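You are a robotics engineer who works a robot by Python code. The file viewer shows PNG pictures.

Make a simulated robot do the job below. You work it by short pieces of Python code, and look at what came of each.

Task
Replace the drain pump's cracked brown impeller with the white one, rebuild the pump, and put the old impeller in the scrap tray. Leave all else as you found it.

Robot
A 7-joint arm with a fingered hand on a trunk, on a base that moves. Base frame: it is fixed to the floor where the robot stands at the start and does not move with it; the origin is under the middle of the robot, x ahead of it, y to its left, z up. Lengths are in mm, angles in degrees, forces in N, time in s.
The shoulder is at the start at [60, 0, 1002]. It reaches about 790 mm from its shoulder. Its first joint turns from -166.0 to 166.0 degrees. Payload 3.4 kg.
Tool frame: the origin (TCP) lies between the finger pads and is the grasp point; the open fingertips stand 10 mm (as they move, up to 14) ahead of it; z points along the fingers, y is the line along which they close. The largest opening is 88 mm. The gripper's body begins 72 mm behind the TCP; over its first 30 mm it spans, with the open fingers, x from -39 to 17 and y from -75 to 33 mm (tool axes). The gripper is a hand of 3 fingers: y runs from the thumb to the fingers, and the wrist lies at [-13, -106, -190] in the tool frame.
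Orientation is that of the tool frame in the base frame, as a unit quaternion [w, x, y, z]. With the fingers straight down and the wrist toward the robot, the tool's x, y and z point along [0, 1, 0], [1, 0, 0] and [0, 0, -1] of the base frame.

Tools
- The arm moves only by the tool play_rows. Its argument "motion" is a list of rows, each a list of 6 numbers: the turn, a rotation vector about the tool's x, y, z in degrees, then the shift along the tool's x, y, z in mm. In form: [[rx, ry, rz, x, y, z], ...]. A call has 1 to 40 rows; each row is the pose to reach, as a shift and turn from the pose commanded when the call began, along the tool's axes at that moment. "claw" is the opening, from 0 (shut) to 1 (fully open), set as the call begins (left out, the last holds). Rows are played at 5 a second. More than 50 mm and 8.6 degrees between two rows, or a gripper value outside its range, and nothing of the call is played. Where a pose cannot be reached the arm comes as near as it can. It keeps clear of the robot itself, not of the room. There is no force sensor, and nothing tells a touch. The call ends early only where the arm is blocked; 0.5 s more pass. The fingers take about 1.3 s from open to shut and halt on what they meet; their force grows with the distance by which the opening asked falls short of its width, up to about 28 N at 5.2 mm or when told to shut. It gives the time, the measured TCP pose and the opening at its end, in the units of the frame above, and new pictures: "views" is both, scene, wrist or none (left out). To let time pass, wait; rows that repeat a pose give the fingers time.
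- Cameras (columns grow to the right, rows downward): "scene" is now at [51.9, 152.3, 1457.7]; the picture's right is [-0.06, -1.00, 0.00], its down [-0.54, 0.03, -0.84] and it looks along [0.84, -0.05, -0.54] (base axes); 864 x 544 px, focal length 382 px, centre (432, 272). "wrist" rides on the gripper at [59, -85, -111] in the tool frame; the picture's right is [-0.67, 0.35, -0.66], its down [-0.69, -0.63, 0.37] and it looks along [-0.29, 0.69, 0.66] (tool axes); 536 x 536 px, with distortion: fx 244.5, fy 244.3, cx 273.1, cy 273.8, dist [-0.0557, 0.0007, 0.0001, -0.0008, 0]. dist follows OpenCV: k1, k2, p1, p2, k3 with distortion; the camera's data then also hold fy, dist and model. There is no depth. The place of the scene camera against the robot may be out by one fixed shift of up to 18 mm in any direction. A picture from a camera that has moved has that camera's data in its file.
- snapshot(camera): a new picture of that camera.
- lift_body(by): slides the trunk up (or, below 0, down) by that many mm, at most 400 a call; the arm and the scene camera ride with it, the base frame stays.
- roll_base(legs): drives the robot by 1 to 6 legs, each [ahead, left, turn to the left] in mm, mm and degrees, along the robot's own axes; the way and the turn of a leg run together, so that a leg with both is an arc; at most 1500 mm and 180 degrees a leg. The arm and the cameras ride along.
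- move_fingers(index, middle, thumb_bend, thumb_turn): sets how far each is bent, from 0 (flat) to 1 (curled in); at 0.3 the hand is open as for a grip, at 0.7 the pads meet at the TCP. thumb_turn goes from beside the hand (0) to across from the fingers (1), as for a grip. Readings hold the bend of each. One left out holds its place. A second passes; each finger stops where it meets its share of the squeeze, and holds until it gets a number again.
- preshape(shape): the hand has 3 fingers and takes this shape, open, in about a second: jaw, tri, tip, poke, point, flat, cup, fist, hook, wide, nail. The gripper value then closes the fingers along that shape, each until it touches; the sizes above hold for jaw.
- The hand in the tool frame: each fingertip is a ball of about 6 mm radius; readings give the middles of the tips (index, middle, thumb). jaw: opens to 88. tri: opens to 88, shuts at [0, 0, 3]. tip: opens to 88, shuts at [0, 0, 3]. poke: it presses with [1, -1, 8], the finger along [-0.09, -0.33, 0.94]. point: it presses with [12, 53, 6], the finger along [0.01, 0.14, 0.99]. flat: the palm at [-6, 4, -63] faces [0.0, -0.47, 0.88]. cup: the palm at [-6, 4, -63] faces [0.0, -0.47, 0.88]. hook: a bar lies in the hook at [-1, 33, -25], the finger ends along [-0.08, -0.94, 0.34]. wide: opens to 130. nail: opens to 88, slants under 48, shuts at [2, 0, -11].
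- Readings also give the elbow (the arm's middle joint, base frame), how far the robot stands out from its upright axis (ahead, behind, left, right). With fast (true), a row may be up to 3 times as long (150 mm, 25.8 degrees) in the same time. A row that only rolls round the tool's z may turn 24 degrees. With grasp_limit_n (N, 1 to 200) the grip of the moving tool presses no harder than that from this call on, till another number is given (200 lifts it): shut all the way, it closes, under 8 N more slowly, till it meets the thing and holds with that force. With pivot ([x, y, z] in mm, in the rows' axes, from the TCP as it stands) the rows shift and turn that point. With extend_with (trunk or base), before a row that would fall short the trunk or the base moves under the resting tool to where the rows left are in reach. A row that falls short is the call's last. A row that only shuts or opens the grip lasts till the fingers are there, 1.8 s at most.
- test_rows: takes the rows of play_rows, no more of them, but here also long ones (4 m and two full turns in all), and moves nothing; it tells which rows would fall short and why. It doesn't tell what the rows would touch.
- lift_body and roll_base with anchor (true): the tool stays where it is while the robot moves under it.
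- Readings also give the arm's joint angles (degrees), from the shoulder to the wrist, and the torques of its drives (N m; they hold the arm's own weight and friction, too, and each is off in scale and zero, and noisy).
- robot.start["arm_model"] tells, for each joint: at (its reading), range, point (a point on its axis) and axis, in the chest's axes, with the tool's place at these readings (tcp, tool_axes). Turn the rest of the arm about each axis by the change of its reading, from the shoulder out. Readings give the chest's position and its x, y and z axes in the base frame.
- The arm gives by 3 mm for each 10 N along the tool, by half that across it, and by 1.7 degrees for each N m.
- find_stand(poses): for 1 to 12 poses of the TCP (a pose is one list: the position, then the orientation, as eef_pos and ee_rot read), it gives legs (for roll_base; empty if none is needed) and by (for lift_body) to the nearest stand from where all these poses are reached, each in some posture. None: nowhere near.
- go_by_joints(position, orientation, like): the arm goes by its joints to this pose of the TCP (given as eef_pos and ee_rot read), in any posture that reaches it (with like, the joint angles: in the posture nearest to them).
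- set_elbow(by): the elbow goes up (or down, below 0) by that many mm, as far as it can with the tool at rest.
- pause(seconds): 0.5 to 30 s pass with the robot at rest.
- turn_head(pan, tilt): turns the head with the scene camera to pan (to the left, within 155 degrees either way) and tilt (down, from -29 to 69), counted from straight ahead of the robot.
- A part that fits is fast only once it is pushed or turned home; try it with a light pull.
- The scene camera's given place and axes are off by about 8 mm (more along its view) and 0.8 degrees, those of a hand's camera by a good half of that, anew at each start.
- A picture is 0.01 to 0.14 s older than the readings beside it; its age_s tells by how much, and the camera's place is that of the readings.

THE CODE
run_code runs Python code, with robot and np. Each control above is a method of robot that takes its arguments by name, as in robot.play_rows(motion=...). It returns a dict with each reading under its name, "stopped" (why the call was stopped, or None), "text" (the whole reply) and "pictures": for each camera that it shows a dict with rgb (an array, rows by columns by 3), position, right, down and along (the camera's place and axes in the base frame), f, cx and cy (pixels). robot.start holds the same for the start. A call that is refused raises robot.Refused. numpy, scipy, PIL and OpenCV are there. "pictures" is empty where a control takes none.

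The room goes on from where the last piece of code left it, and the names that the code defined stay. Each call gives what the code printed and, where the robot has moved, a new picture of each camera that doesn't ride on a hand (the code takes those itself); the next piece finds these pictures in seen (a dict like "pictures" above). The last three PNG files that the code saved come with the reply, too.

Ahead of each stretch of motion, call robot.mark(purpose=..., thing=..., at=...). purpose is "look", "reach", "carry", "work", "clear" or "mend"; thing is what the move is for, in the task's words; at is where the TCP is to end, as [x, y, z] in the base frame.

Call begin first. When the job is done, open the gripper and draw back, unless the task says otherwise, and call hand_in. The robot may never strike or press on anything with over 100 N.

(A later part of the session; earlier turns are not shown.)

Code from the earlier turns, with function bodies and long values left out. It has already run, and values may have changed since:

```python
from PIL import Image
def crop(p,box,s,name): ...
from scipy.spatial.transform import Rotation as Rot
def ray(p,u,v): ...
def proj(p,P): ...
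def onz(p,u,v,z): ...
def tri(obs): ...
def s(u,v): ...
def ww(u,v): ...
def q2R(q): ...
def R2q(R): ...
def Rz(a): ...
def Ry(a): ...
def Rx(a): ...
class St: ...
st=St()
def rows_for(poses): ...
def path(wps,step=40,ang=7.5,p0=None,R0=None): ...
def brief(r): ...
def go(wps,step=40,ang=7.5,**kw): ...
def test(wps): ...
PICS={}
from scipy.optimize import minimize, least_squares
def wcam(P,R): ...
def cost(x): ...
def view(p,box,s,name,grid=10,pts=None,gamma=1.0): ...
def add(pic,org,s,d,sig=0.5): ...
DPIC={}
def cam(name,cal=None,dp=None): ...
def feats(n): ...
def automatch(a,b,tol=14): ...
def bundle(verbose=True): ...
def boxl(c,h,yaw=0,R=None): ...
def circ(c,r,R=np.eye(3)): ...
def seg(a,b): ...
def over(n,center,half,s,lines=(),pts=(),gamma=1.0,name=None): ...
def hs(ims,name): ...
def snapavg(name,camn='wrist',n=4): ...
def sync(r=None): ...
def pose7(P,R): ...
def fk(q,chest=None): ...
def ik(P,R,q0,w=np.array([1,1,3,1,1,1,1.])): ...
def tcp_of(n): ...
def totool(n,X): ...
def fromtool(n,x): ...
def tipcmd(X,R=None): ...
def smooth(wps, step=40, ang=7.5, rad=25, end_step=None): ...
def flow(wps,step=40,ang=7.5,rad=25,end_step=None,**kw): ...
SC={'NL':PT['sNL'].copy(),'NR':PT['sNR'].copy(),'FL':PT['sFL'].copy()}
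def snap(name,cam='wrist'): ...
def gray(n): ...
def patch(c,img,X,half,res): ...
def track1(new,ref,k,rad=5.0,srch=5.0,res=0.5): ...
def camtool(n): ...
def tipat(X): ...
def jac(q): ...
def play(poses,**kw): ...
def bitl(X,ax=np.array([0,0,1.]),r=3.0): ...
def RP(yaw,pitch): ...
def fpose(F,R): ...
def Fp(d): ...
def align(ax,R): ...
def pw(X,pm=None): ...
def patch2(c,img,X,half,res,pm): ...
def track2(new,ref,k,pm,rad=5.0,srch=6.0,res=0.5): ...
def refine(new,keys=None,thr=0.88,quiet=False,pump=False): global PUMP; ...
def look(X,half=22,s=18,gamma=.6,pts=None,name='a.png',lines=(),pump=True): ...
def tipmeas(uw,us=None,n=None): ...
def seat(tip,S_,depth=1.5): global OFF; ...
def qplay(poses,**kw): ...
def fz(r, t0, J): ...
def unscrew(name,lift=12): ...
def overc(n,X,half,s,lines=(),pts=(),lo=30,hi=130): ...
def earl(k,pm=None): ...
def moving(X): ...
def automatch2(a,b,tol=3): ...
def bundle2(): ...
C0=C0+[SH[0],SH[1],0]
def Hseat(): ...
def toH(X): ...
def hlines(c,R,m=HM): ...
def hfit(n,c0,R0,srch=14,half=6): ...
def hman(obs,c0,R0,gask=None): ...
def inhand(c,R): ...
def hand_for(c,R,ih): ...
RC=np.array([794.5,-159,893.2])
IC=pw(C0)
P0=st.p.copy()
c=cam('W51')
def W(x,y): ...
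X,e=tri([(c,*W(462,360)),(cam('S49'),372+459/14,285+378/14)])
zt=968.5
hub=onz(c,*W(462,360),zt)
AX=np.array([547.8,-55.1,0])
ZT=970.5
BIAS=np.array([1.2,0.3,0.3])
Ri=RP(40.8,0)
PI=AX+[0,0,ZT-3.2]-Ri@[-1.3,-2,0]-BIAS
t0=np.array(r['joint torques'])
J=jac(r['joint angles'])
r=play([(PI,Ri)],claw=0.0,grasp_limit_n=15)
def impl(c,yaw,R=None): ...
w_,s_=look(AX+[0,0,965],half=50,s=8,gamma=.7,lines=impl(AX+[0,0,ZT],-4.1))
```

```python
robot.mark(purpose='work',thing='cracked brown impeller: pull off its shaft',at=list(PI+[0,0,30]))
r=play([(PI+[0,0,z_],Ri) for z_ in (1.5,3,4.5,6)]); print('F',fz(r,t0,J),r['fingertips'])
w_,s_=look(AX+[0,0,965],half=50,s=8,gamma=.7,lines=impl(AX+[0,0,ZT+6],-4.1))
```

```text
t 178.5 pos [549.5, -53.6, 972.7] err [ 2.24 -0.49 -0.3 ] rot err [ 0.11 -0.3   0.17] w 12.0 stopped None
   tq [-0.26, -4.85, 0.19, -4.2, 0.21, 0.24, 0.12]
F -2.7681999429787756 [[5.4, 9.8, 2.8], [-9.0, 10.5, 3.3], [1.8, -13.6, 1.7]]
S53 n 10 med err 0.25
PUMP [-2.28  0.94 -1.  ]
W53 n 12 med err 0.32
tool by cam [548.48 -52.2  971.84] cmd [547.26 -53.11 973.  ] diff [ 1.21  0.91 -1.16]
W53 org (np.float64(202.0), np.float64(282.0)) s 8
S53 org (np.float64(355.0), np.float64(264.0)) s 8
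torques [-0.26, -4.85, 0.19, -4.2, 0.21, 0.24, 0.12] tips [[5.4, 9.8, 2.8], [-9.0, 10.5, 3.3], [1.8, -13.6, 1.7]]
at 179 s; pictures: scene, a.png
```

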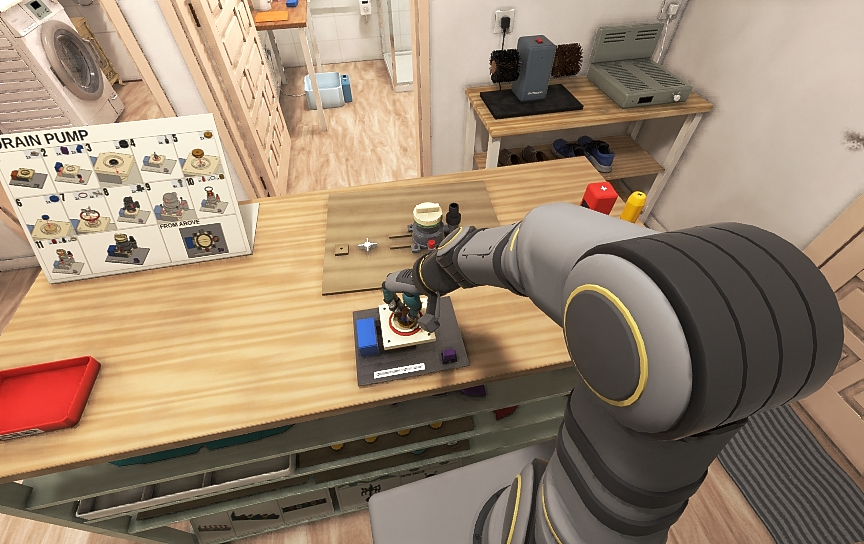

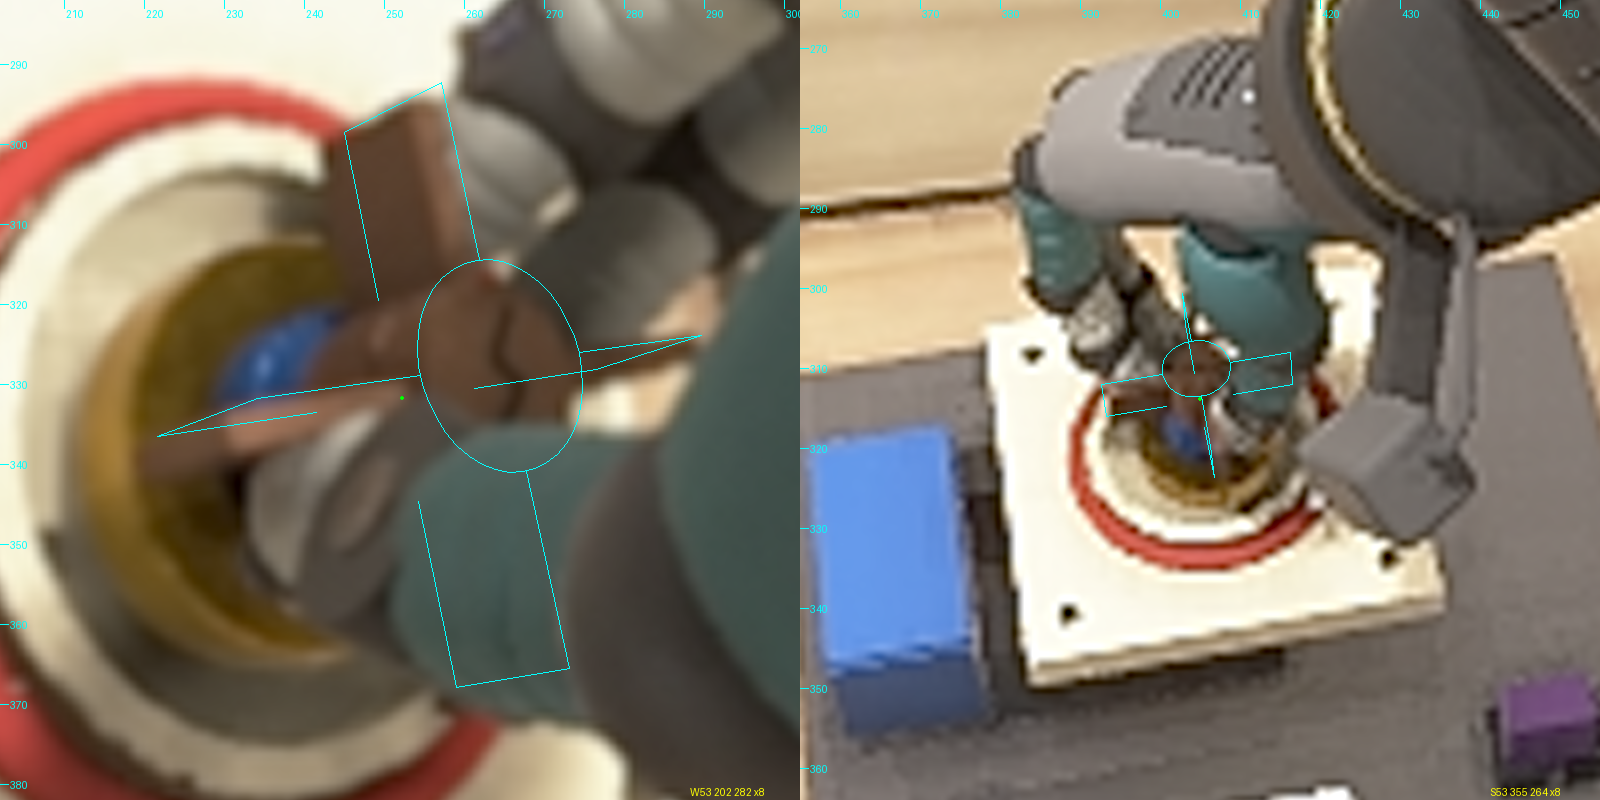

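```python
r=play([(PI+[0,0,z_],Ri) for z_ in (9,12,16,21,27,35,45)]); print('F',fz(r,t0,J),r['fingertips'])
w_,s_=look(AX+[0,0,968],half=50,s=8,gamma=.7); SHAFT_PIC=(w_,s_)
```

```text
t 180.6 pos [548.5, -54.9, 1012.0] err [ 1.24 -1.79  0.  ] rot err [ 0.01 -0.26  0.17] w 11.7 stopped None
   tq [-0.01, -3.92, -0.26, -5.02, 0.33, 0.02, 0.15]
F -3.7171586821597584 [[6.6, 10.4, 2.4], [-7.7, 10.4, 2.7], [1.8, -13.6, 1.7]]
S54 n 10 med err 0.25
PUMP [-2.17  0.92 -0.98]
W54 n 12 med err 0.2
tool by cam [ 547.4   -52.85 1011.58] cmd [ 547.26  -53.11 1012.  ] diff [ 0.13  0.26 -0.42]
W54 org (np.float64(171.0), np.float64(292.0)) s 8
S54 org (np.float64(355.0), np.float64(263.0)) s 8
torques [-0.01, -3.92, -0.26, -5.02, 0.33, 0.02, 0.15] tips [[6.6, 10.4, 2.4], [-7.7, 10.4, 2.7], [1.8, -13.6, 1.7]]
at 181 s; pictures: scene, a.png
```

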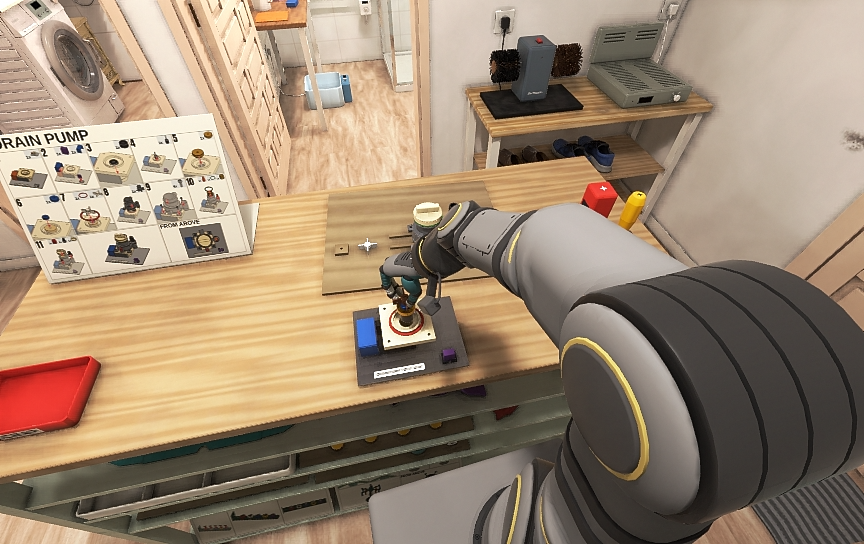

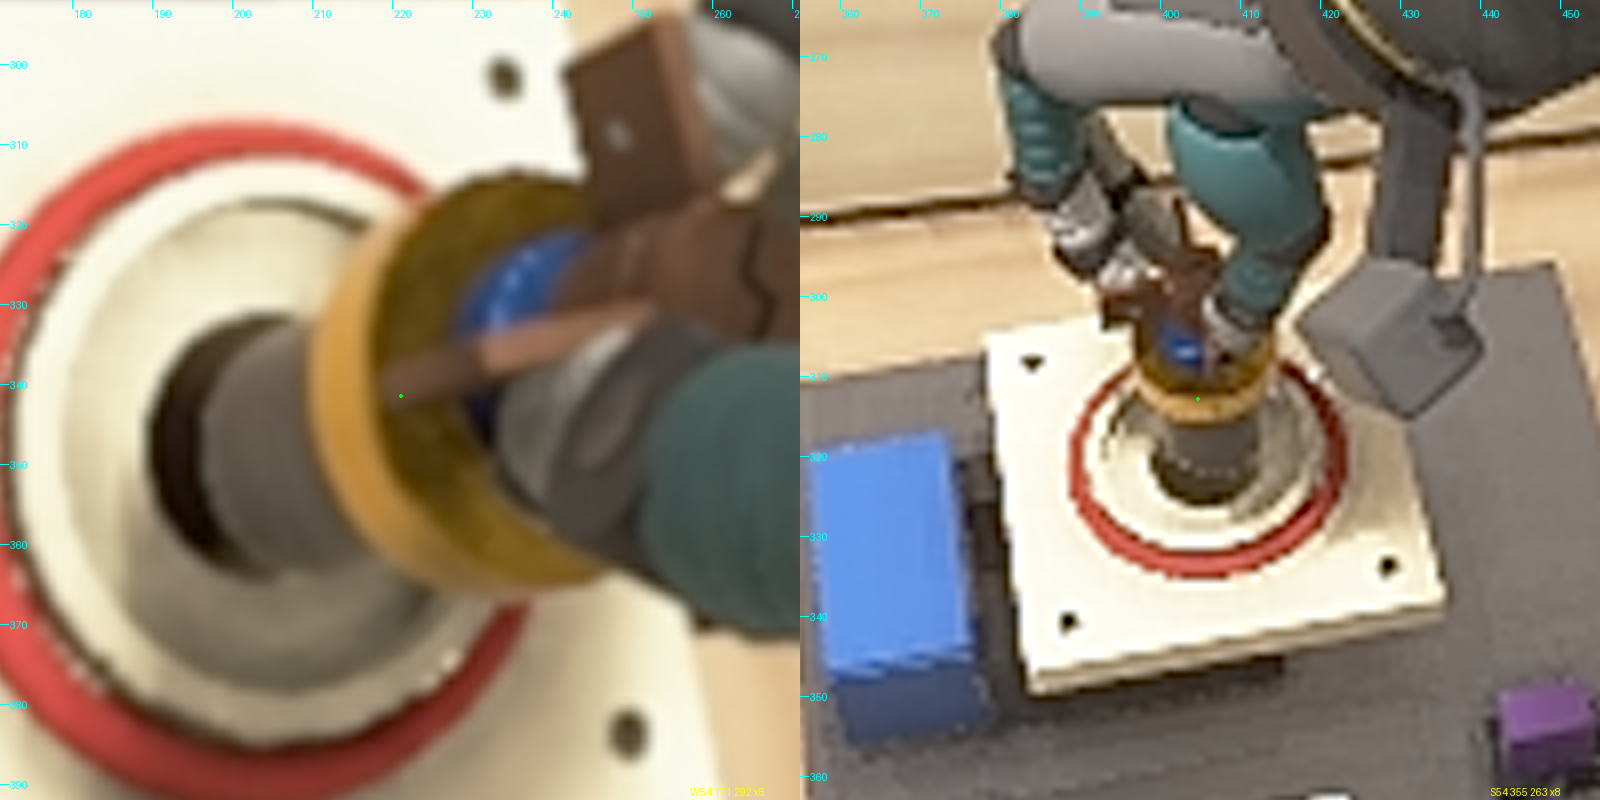

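```python
snapavg('W54b',n=12); DPIC['W54b']=DPIC['W54']; snapavg('S54b','scene',n=12); DPIC['S54b']=DPIC['S54']
over('W54b',[222,345],(62,55),12,gamma=.6,name='a.png')
hs([over('S54b',AX+[0,0,965],(24,28),18,gamma=.6),over('S49',AX+[0,0,965],(24,28),18,gamma=.6)],'b.png')
hs([over(n,[235,335],(50,50),6,gamma=.6) for n in ('W51','W52','W53')],'c.png')
```

```text
W54b org (np.int64(160), np.int64(290)) s 12
S54b org (np.float64(381.0), np.float64(286.0)) s 18
S49 org (np.float64(381.0), np.float64(286.0)) s 18
W51 org (np.int64(185), np.int64(285)) s 6
W52 org (np.int64(185), np.int64(285)) s 6
W53 org (np.int64(185), np.int64(285)) s 6
at 181 s; pictures: a.png, b.png, c.png
```

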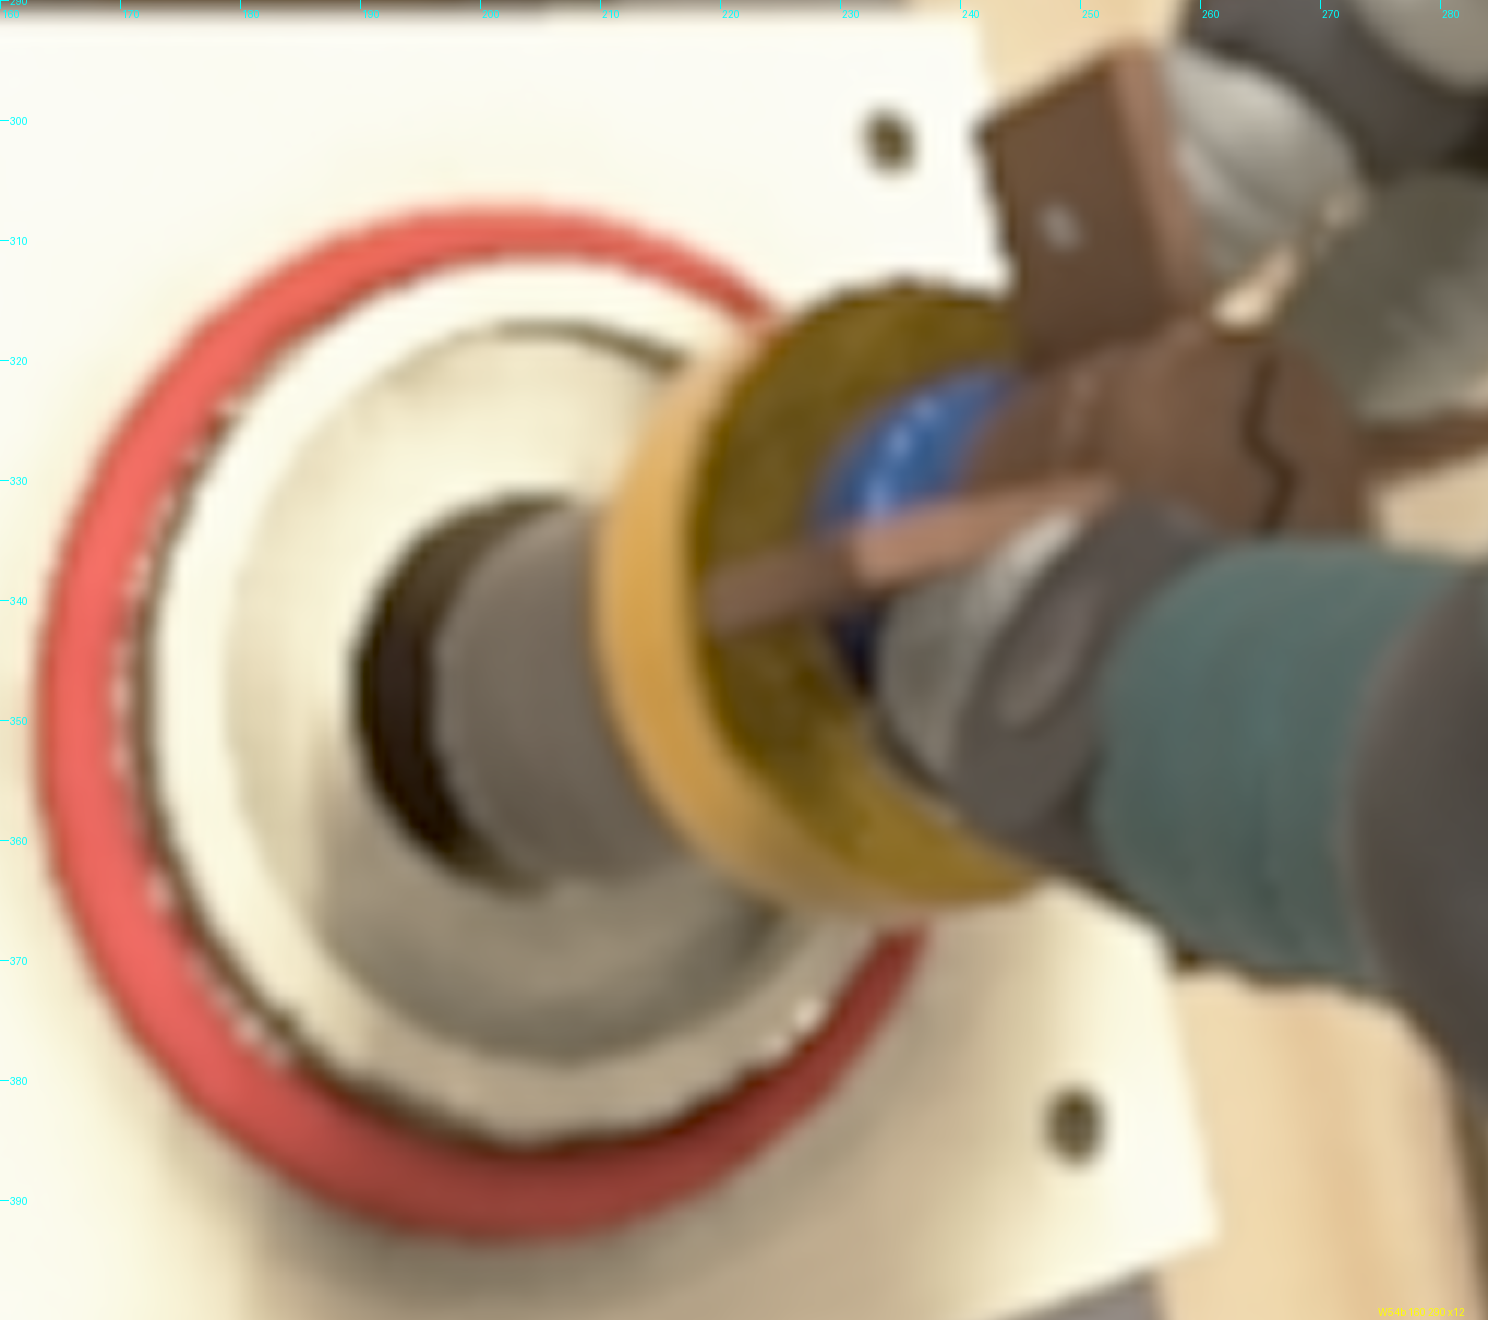

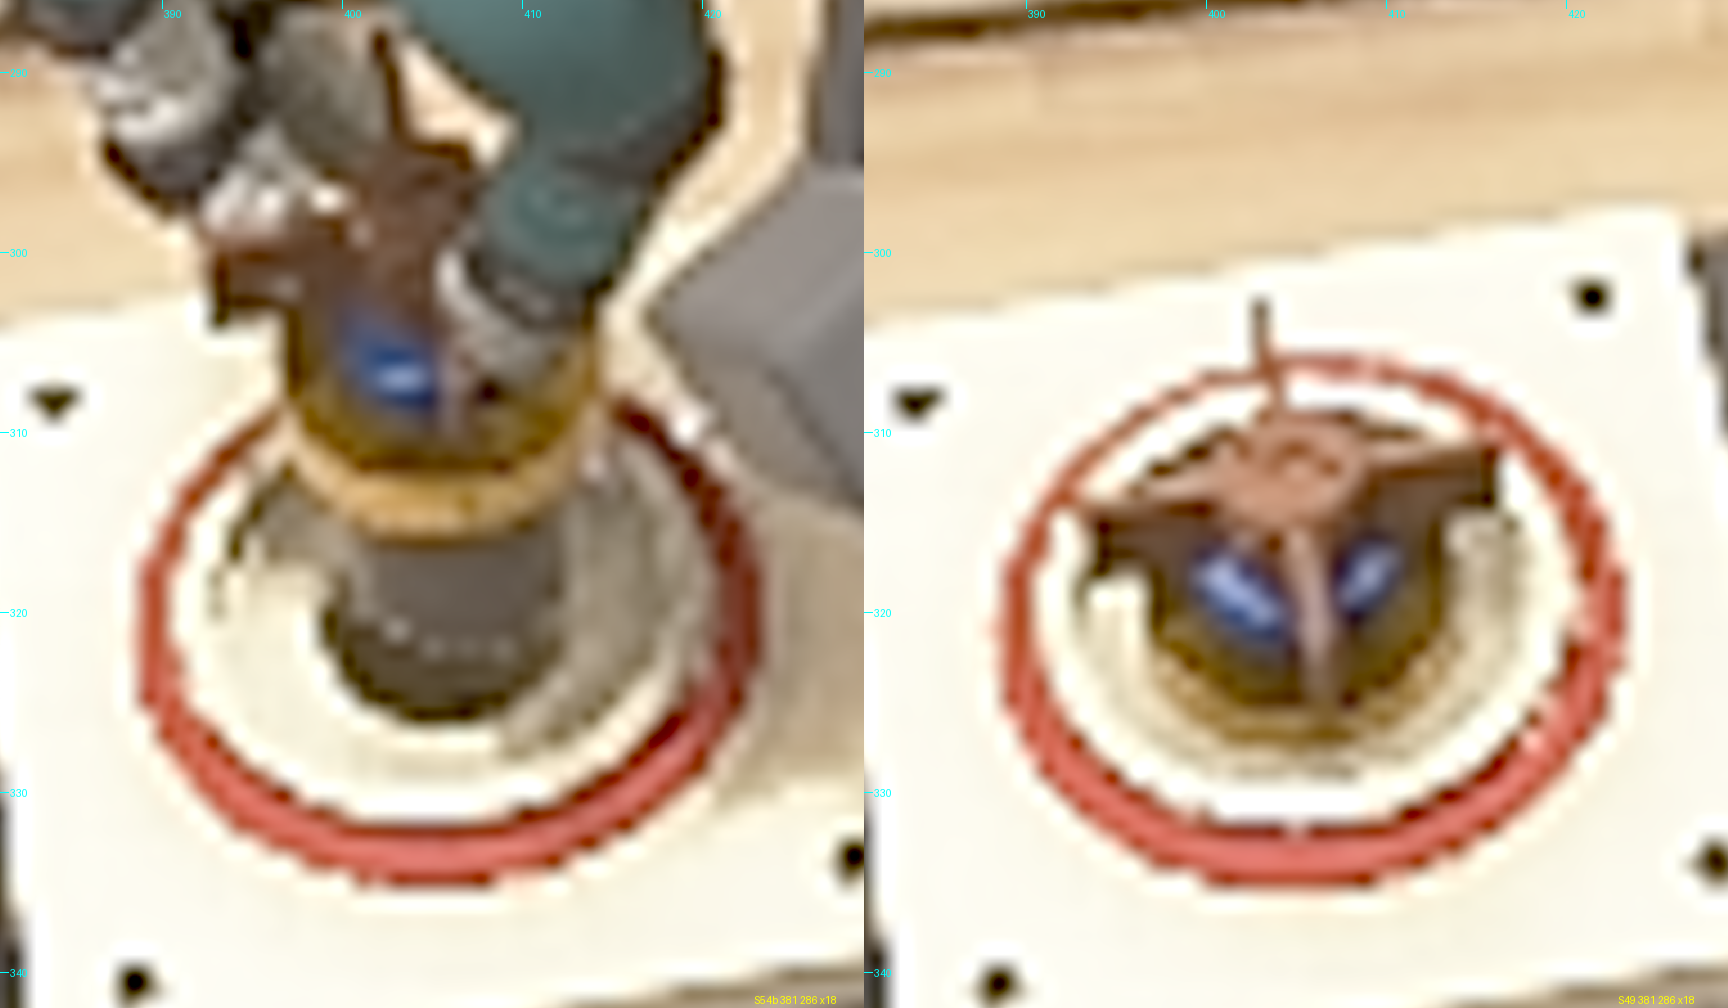

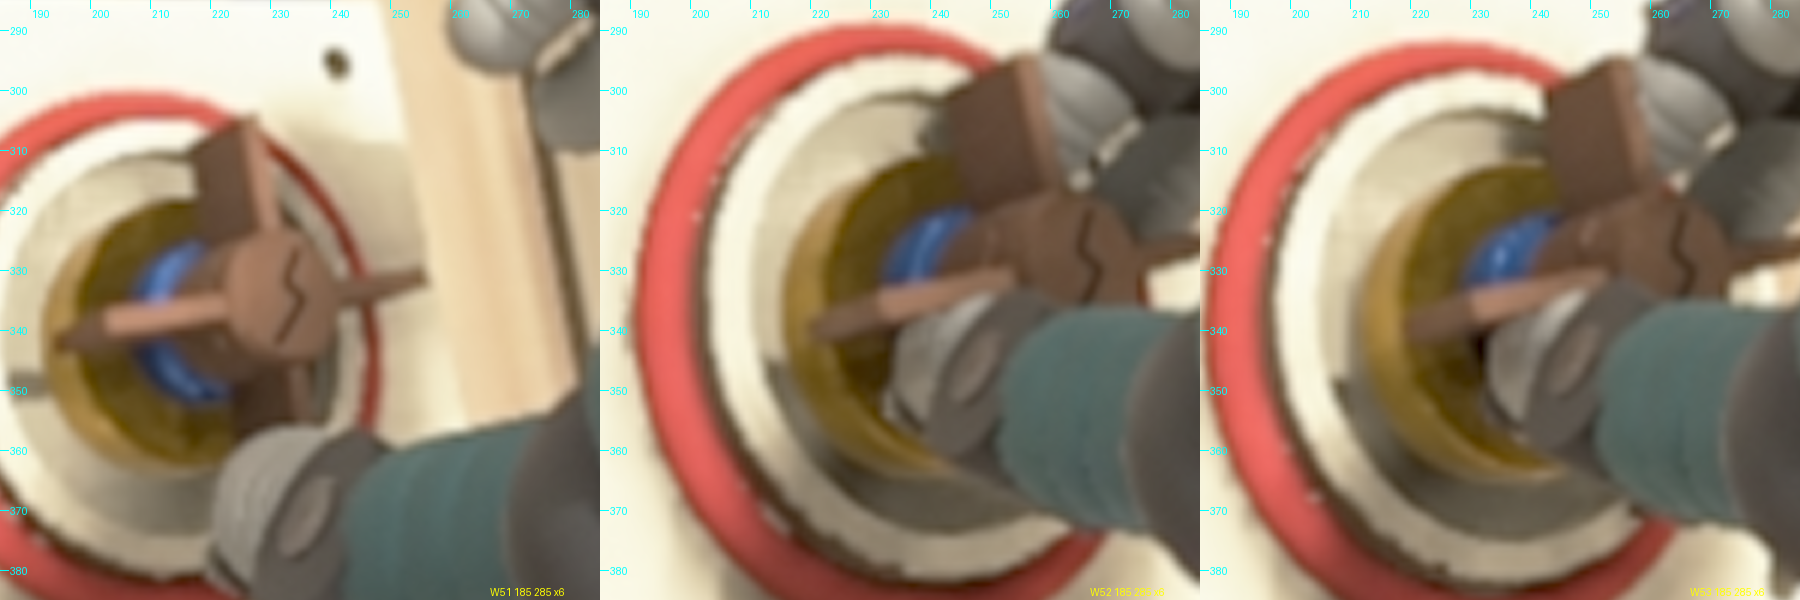

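```python
def cfit(obs,z=None,r=None,x0=None):
    # horizontal circle from edge points in one or more pictures
    def un(x): return x[0],x[1],(x[2] if z is None else z),(x[3] if r is None else r)
    def f(x):
        a,b,c_,rr=un(x); out=[]
        for n,org,s,pts in obs:
            for u,v in pts: p=onz(cam(n),org[0]+u/s,org[1]+v/s,c_); out.append(np.hypot(p[0]-a,p[1]-b)-rr)
        return np.r_[out,1e-4*(x-x0)]
    x0=np.array(x0,float); s_=least_squares(f,x0); print(np.round(un(s_.x),2),'rms',np.sqrt(np.mean(s_.fun**2)).round(2)); return np.array(un(s_.x))
Wb=('W54b',(160,290),12); Sb=('S54b',(381,286),18)
print('well'); cfit([Wb+([(540,494),(440,528),(378,600),(353,690),(378,800),(440,868),(520,895)],),Sb+([(322,625),(350,685),(400,716),(450,724),(510,706)],)],x0=[548,-55,944,11])
cfit([Wb+([(540,494),(440,528),(378,600),(353,690),(378,800),(440,868),(520,895)],)],z=944,x0=[548,-55,944,11])
print('rotor bottom')
for z in (947,950,953): cfit([Wb+([(560,516),(490,558),(445,630),(433,700),(455,790),(510,855),(590,881)],)],z=z,x0=[548,-55,944,11]); cfit([Sb+([(352,585),(375,618),(410,640),(460,652),(510,648),(550,618)],)],z=z,x0=[548,-55,944,11])
print('cap top')
for z in (990,993,996): cfit([Wb+([(920,283),(810,312),(735,395),(692,530),(705,690),(770,810),(860,882),(960,902)],)],z=z,x0=[548,-55,944,11])
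print('cap top seated')
for z in (948,950,952): cfit([('W51',(185,285),6,[(190,198),(125,222),(85,280),(76,335),(95,400),(140,445),(190,465)])],z=z,x0=[548,-55,944,11])
print('ring'); 
for z in (948,950): cfit([Wb+([(520,325),(380,365),(270,490),(226,660),(270,860),(400,1020),(560,1065),(720,1000)],)],z=z,x0=[548,-55,944,11])
for z in (1013,1015): print(onz(cam('W54b'),160+1255/12,290+440/12,z))
```

```text
well
[547.51 -55.58 945.01  12.38] rms 0.11
[547.96 -55.54 944.    12.39] rms 0.1
rotor bottom
[550.4  -56.7  947.    11.36] rms 0.06
[553.14 -58.96 947.    11.8 ] rms 0.18
[548.72 -56.79 950.    11.16] rms 0.06
[551.11 -58.67 950.    11.74] rms 0.18
[547.04 -56.89 953.    10.96] rms 0.06
[549.08 -58.38 953.    11.68] rms 0.18
cap top
[547.74 -57.22 990.    16.08] rms 0.12
[545.56 -57.33 993.    15.71] rms 0.12
[543.38 -57.44 996.    15.33] rms 0.11
cap top seated
[550.93 -55.01 948.    15.83] rms 0.11
[549.71 -55.13 950.    15.63] rms 0.11
[548.49 -55.24 952.    15.43] rms 0.1
ring
[548.26 -55.07 948.    22.37] rms 0.26
[547.16 -55.16 950.    22.11] rms 0.26
[ 549.63  -55.07 1013.  ]
[ 547.82  -55.2  1015.  ]
at 181 s; pictures: none, as the robot has not moved
```

```python
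import inspect
X=np.array([548,-56,975.])
a=over('W54',X,(130,130),4,gamma=.7); b=over('S54',X,(43.33,43.33),12,gamma=.7)
h=min(a.shape[0],b.shape[0]); hs([a[:h],b[:h]],'a.png')
X=np.array([548,-56,960.])
a=over('W51',X,(100,100),5,gamma=.7); b=over('S49',X,(31.25,31.25),16,gamma=.7)
h=min(a.shape[0],b.shape[0]); hs([a[:h],b[:h]],'b.png')
print(st.last['text'])
```

```text
W54 org (np.float64(97.0), np.float64(211.0)) s 4
S54 org (np.float64(361.67), np.float64(266.67)) s 12
W51 org (np.float64(124.0), np.float64(239.0)) s 5
S49 org (np.float64(373.75), np.float64(283.75)) s 16
clock: 180.6
eef_pos: [548.5, -54.9, 1012.0]
ee_rot: [0.002, 0.415, 0.91, 0.001]
width: 11.7
shape: jaw
bend: [0.67, 0.65, 0.63, 1.0]
fingertips: [[6.6, 10.4, 2.4], [-7.7, 10.4, 2.7], [1.8, -13.6, 1.7]]
joint angles: [33.9, -2.1, 33.1, 129.2, 49.9, 33.1, -79.7]
joint torques: [-0.01, -3.92, -0.26, -5.02, 0.33, 0.02, 0.15]
elbow: [208.0, -125.5, 1363.9]
joints allow a turn about the tool's z of: [230.0, -180.0]
trunk travel left (down, up): [-575.0, 15.0]
robot x, y, heading: [120.0, -131.9, -0.1]
stands out: [470.0, 248.0, 248.0, 248.0]
chest position: [122.4, -130.1, 1101.9]
chest axes: [[1.0, 0.0, 0.0004], [0.0, 1.0, -0.0006], [-0.0004, 0.0006, 1.0]]
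head pan, tilt: [-16.0, 50.1]
at 181 s; pictures: b.png
```

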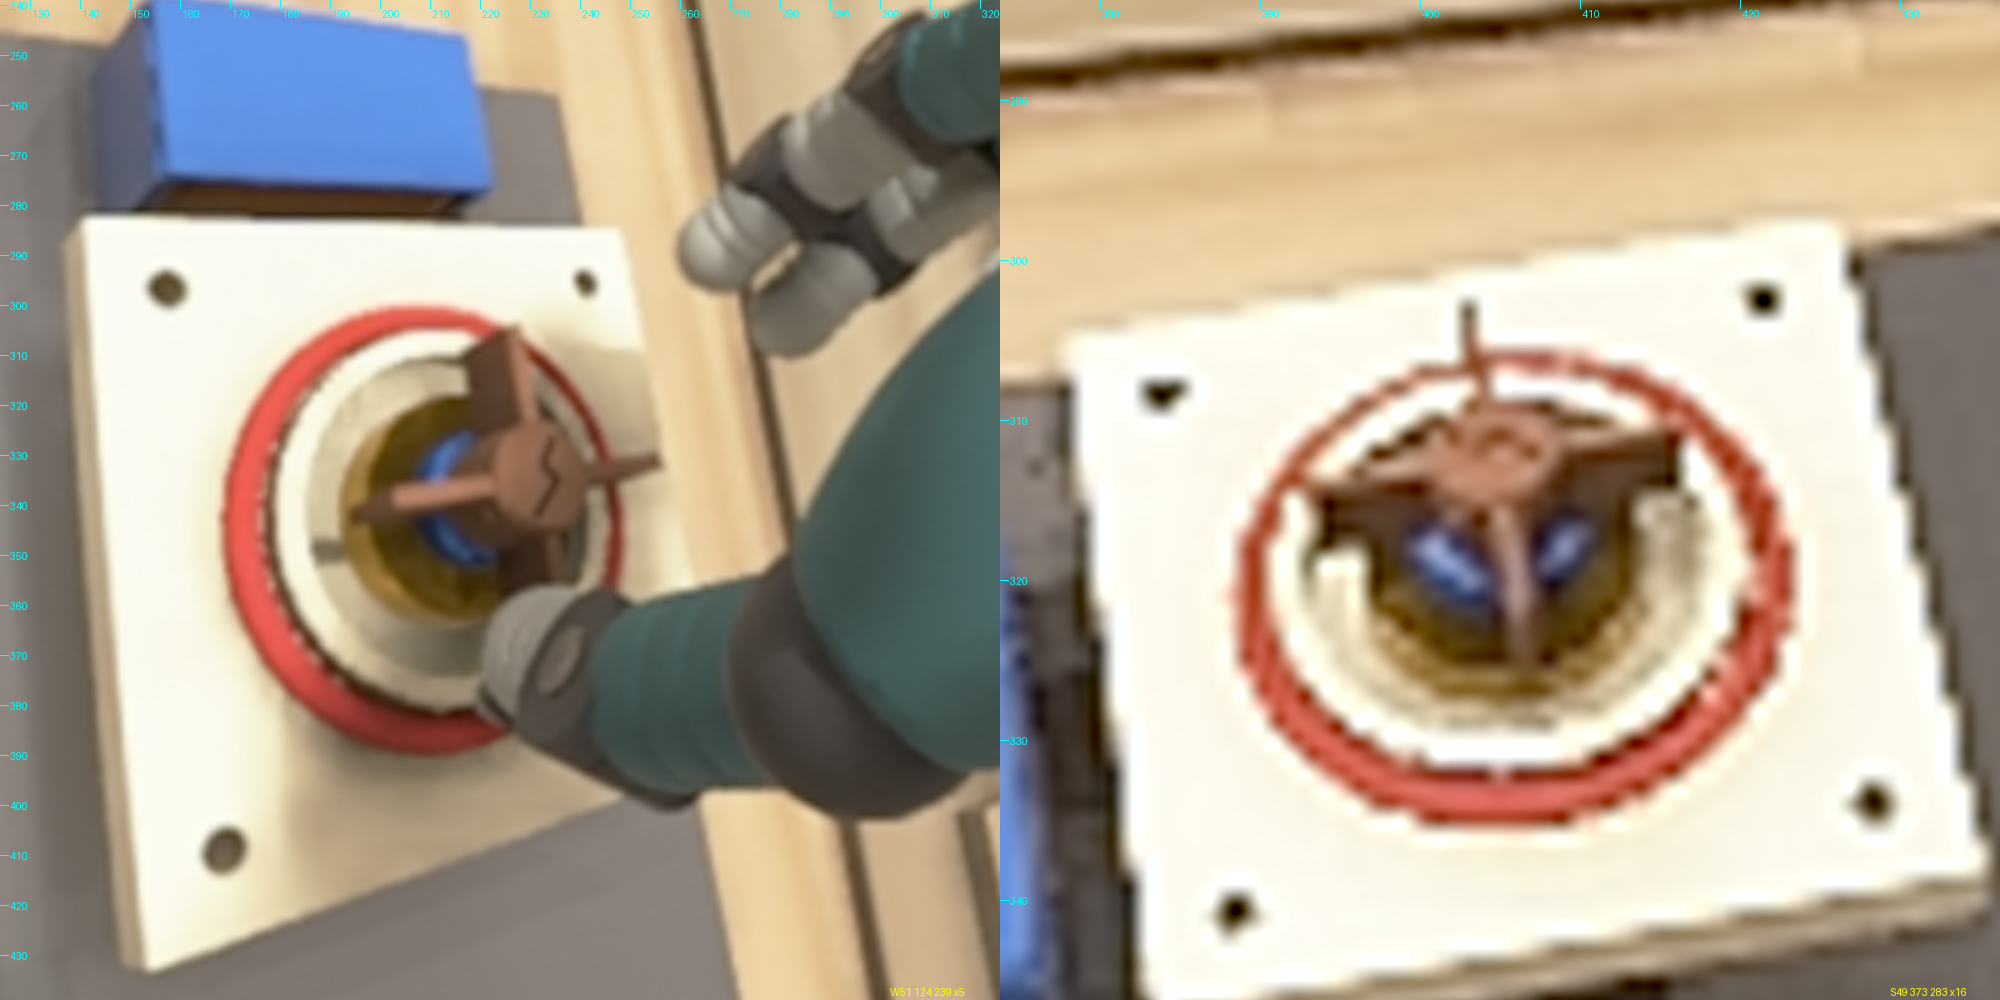

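```python
X=np.array([548,-56,975.])
a=over('W54',X,(100,100),5,gamma=.7); b=over('S54',X,(41.67,41.67),12,gamma=.7)
h=min(a.shape[0],b.shape[0]); hs([a[:h],b[:h]],'c.png')
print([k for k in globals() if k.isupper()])
import os; print(os.listdir('.'))
```

```text
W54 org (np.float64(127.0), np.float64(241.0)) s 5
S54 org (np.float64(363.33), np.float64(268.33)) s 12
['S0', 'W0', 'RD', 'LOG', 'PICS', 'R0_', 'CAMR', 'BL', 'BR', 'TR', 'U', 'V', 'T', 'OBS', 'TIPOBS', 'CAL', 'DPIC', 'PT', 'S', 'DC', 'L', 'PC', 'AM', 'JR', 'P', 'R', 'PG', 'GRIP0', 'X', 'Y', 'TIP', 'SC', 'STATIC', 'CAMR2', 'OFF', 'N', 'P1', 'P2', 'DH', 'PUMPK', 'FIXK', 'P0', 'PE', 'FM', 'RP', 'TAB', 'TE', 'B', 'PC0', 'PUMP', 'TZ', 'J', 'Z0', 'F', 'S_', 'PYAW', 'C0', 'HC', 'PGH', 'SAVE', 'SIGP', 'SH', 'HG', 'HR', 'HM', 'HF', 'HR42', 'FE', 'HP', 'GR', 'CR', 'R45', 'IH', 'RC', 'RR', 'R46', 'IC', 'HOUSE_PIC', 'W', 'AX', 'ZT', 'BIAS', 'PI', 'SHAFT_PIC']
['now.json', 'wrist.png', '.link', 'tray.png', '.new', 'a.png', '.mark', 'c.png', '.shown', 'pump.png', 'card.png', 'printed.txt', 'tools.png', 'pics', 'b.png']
at 181 s; pictures: c.png
```

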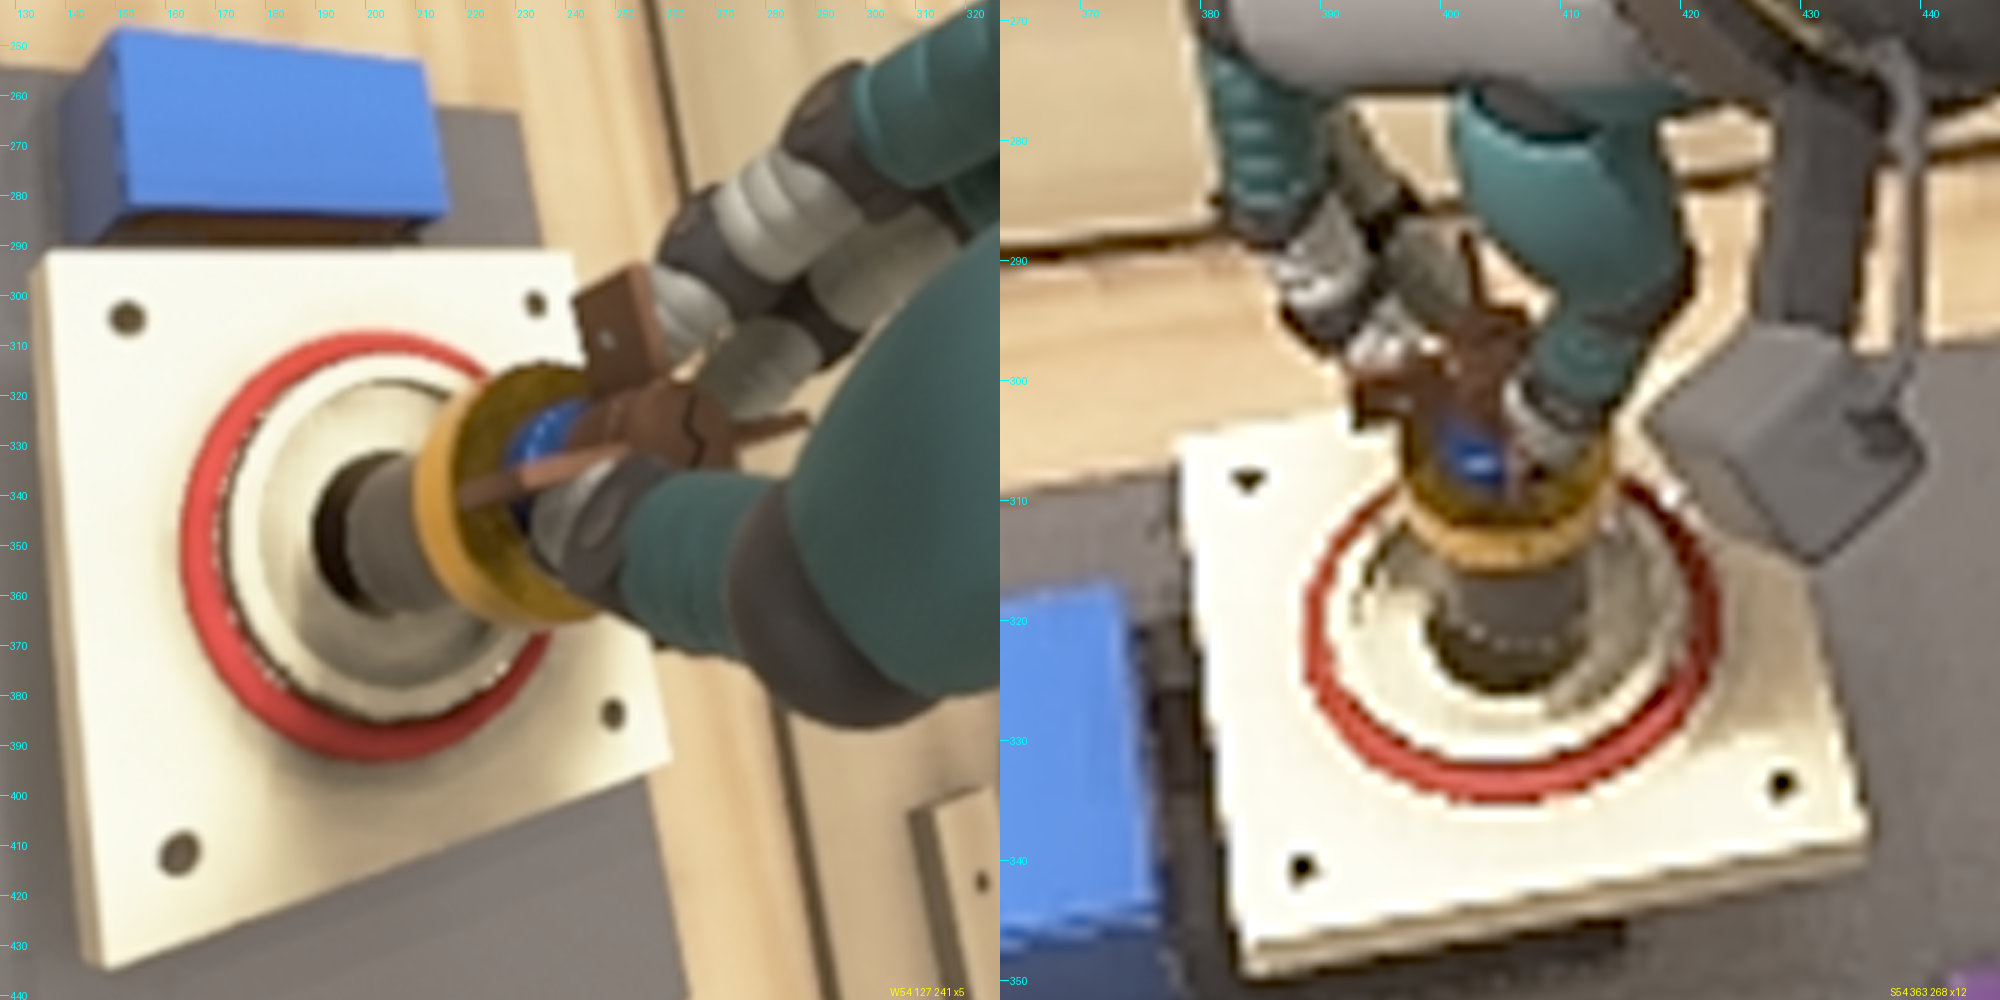

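View card.png

```text
The path card.png is not an absolute path, it should start with `/`. Maybe you meant /card.png?
```

```python
import os; print(os.getcwd()); print(list(PICS.keys()))
Image.open('card.png').save('a.png')
Image.fromarray(np.asarray(PICS['S54']['rgb']).astype(np.uint8)).resize((1728,1088),Image.BICUBIC).save('b.png')
```

```text
/workdir/runs/start0
['S0', 'W0', 'W1', 'S1', 'W2', 'S2', 'W3', 'S3', 'W4', 'S4', 'W5', 'S5', 'W6', 'S6', 'W7', 'S7', 'W8', 'S8', 'W9', 'S9', 'W10', 'S10', 'W11', 'S11', 'W12', 'S12', 'W13', 'S13', 'W14', 'S14', 'W15', 'S15', 'W16', 'S16', 't0', 't1', 't2', 't3', 'W17', 'S17', 'W18', 'S18', 'W19', 'S19', 'W20', 'S20', 'W21', 'S21', 'W22', 'S22', 'W23', 'S23', 'W24', 'S24', 'W25', 'S25', 'W26', 'S26', 'W27', 'S27', 'W28', 'S28', 'W29', 'S29', 'W30', 'S30', 'W31', 'S31', 'W32', 'S32', 'W33', 'S33', 'W34', 'S34', 'W35', 'S35', 'W36', 'S36', 'W37', 'S37', 'W37b', '_t', 'W38', 'S38', 'W39', 'S39', 'W40', 'S40', 'W41', 'S41', 'W42', 'S42', 'W43', 'S43', 'W44', 'S44', 'W45', 'S45', 'W46', 'S46', 'W47', 'S47', 'W48', 'S48', 'W49', 'S49', 'W50', 'S50', 'W51', 'S51', 'W52', 'S52', 'W53', 'S53', 'W54', 'S54', 'W54b', 'S54b']
at 181 s; pictures: a.png, b.png
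```

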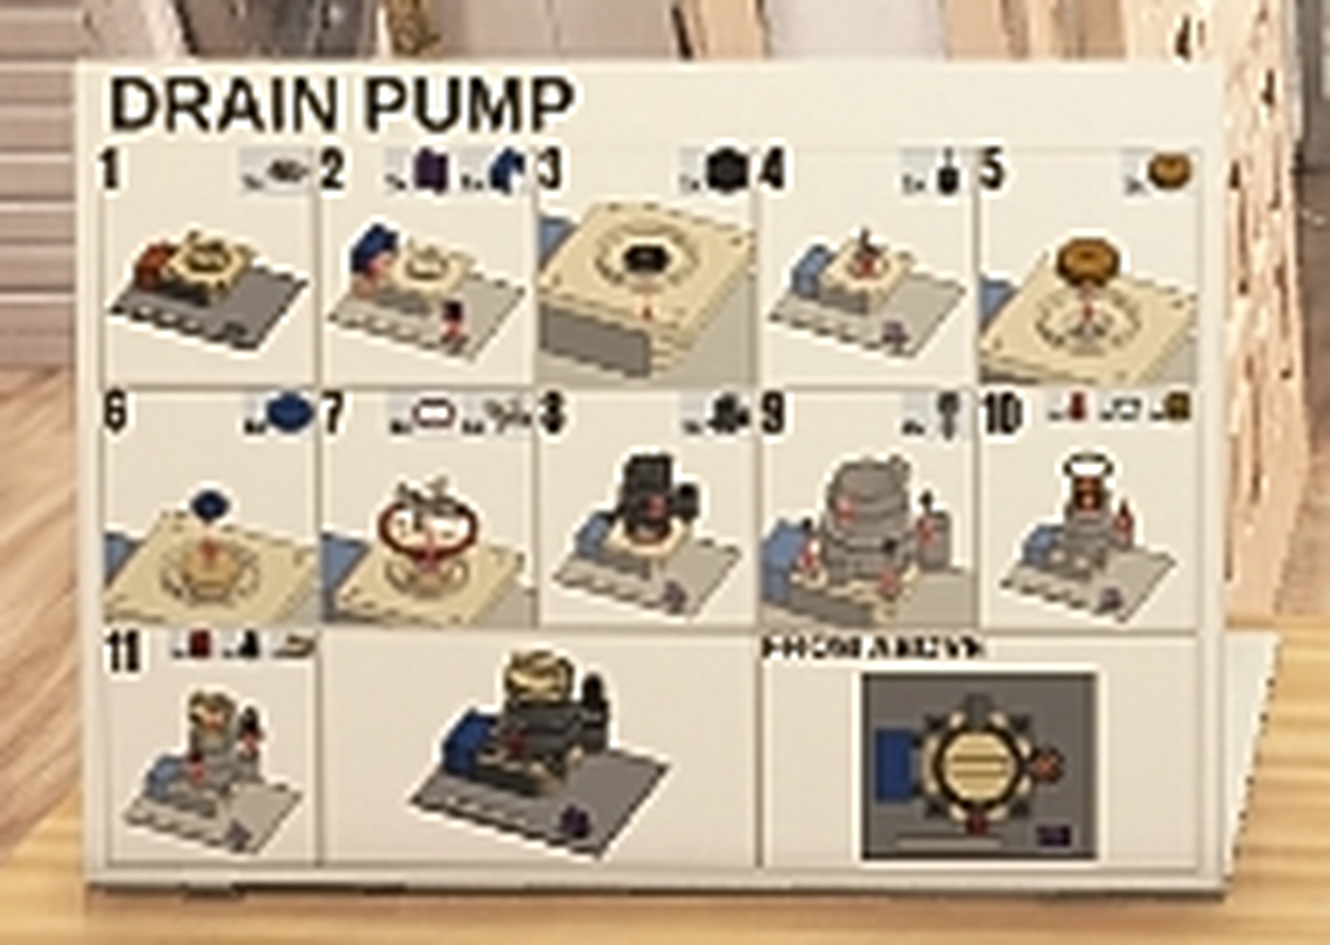

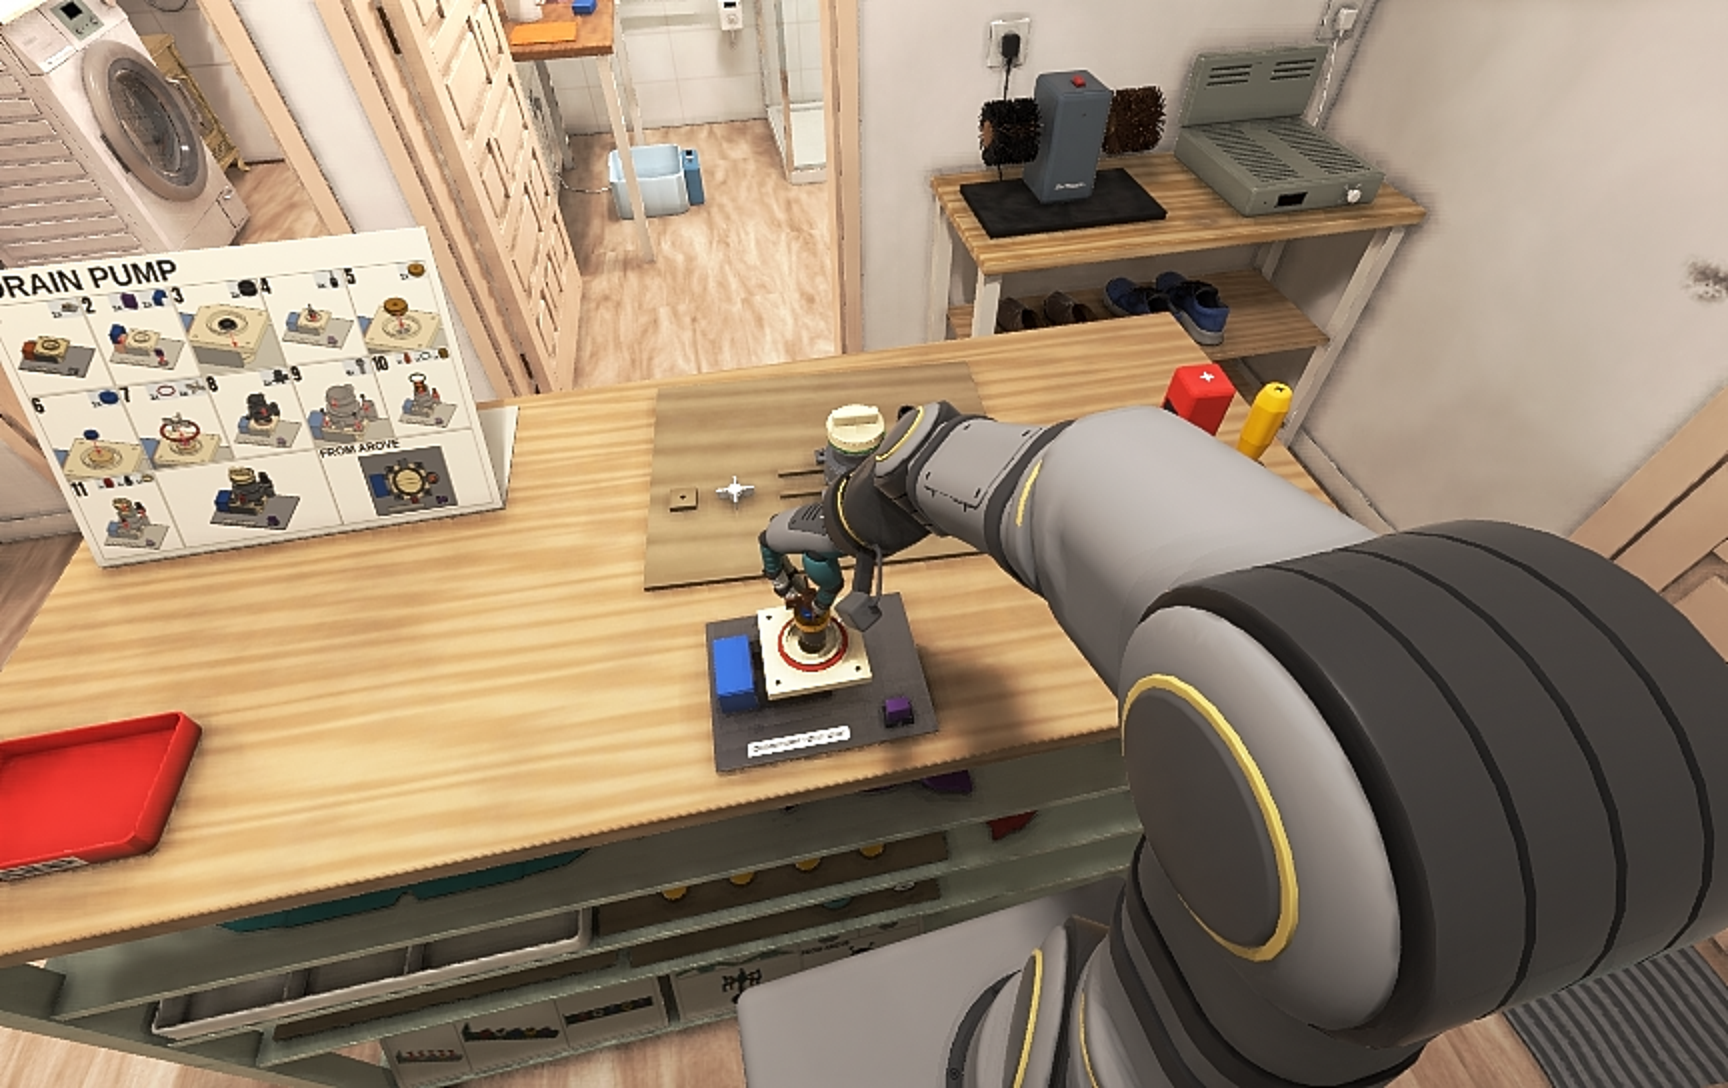

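```python
X=np.array([803,10,895.])
res=[]
for n in PICS:
    if n[0] in 'WS' and n[1].isdigit():
        try:
            p=cam(n); uv=proj(p,X); d=np.linalg.norm(np.array(p['position'])-X); h,w=np.asarray(p['rgb']).shape[:2]
            if 0<uv[0]<w and 0<uv[1]<h and (X-np.array(p['position']))@np.array(p['along'])>0: res.append((round(p['f']/d,2),n,uv.round()))
        except Exception as e: print(n,e)
res.sort(key=lambda t:-t[0]); print(res[:20])
ims=[over(n,X,(50,50),6,gamma=.9) for _,n,_ in res[:6]]
Image.fromarray(np.vstack([np.hstack(ims[:3]),np.hstack(ims[3:6])])).save('a.png')
```

```text
[(np.float64(1.06), 'W48', array([179.,  99.])), (np.float64(1.05), 'W47', array([173., 108.])), (np.float64(1.04), 'W49', array([176., 102.])), (np.float64(0.97), 'W46', array([158., 144.])), (np.float64(0.81), 'W50', array([143., 196.])), (np.float64(0.62), 'W52', array([341., 268.])), (np.float64(0.61), 'W53', array([337., 270.])), (np.float64(0.6), 'W4', array([174., 247.])), (np.float64(0.6), 'W5', array([170., 240.])), (np.float64(0.59), 'W42', array([318., 260.])), (np.float64(0.59), 'W43', array([318., 259.])), (np.float64(0.59), 'W44', array([315., 261.])), (np.float64(0.59), 'W51', array([323., 275.])), (np.float64(0.58), 'W54', array([318., 278.])), (np.float64(0.58), 'W54b', array([318., 278.])), (np.float64(0.55), 'W3', array([371., 415.])), (np.float64(0.55), 'W35', array([194., 235.])), (np.float64(0.55), 'W41', array([292., 274.])), (np.float64(0.55), 'W45', array([292., 272.])), (np.float64(0.54), 'W34', array([193., 237.]))]
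W48 org (np.float64(129.0), np.float64(49.0)) s 6
W47 org (np.float64(123.0), np.float64(58.0)) s 6
W49 org (np.float64(126.0), np.float64(52.0)) s 6
W46 org (np.float64(108.0), np.float64(94.0)) s 6
W50 org (np.float64(93.0), np.float64(146.0)) s 6
W52 org (np.float64(291.0), np.float64(218.0)) s 6
at 181 s; pictures: a.png
```

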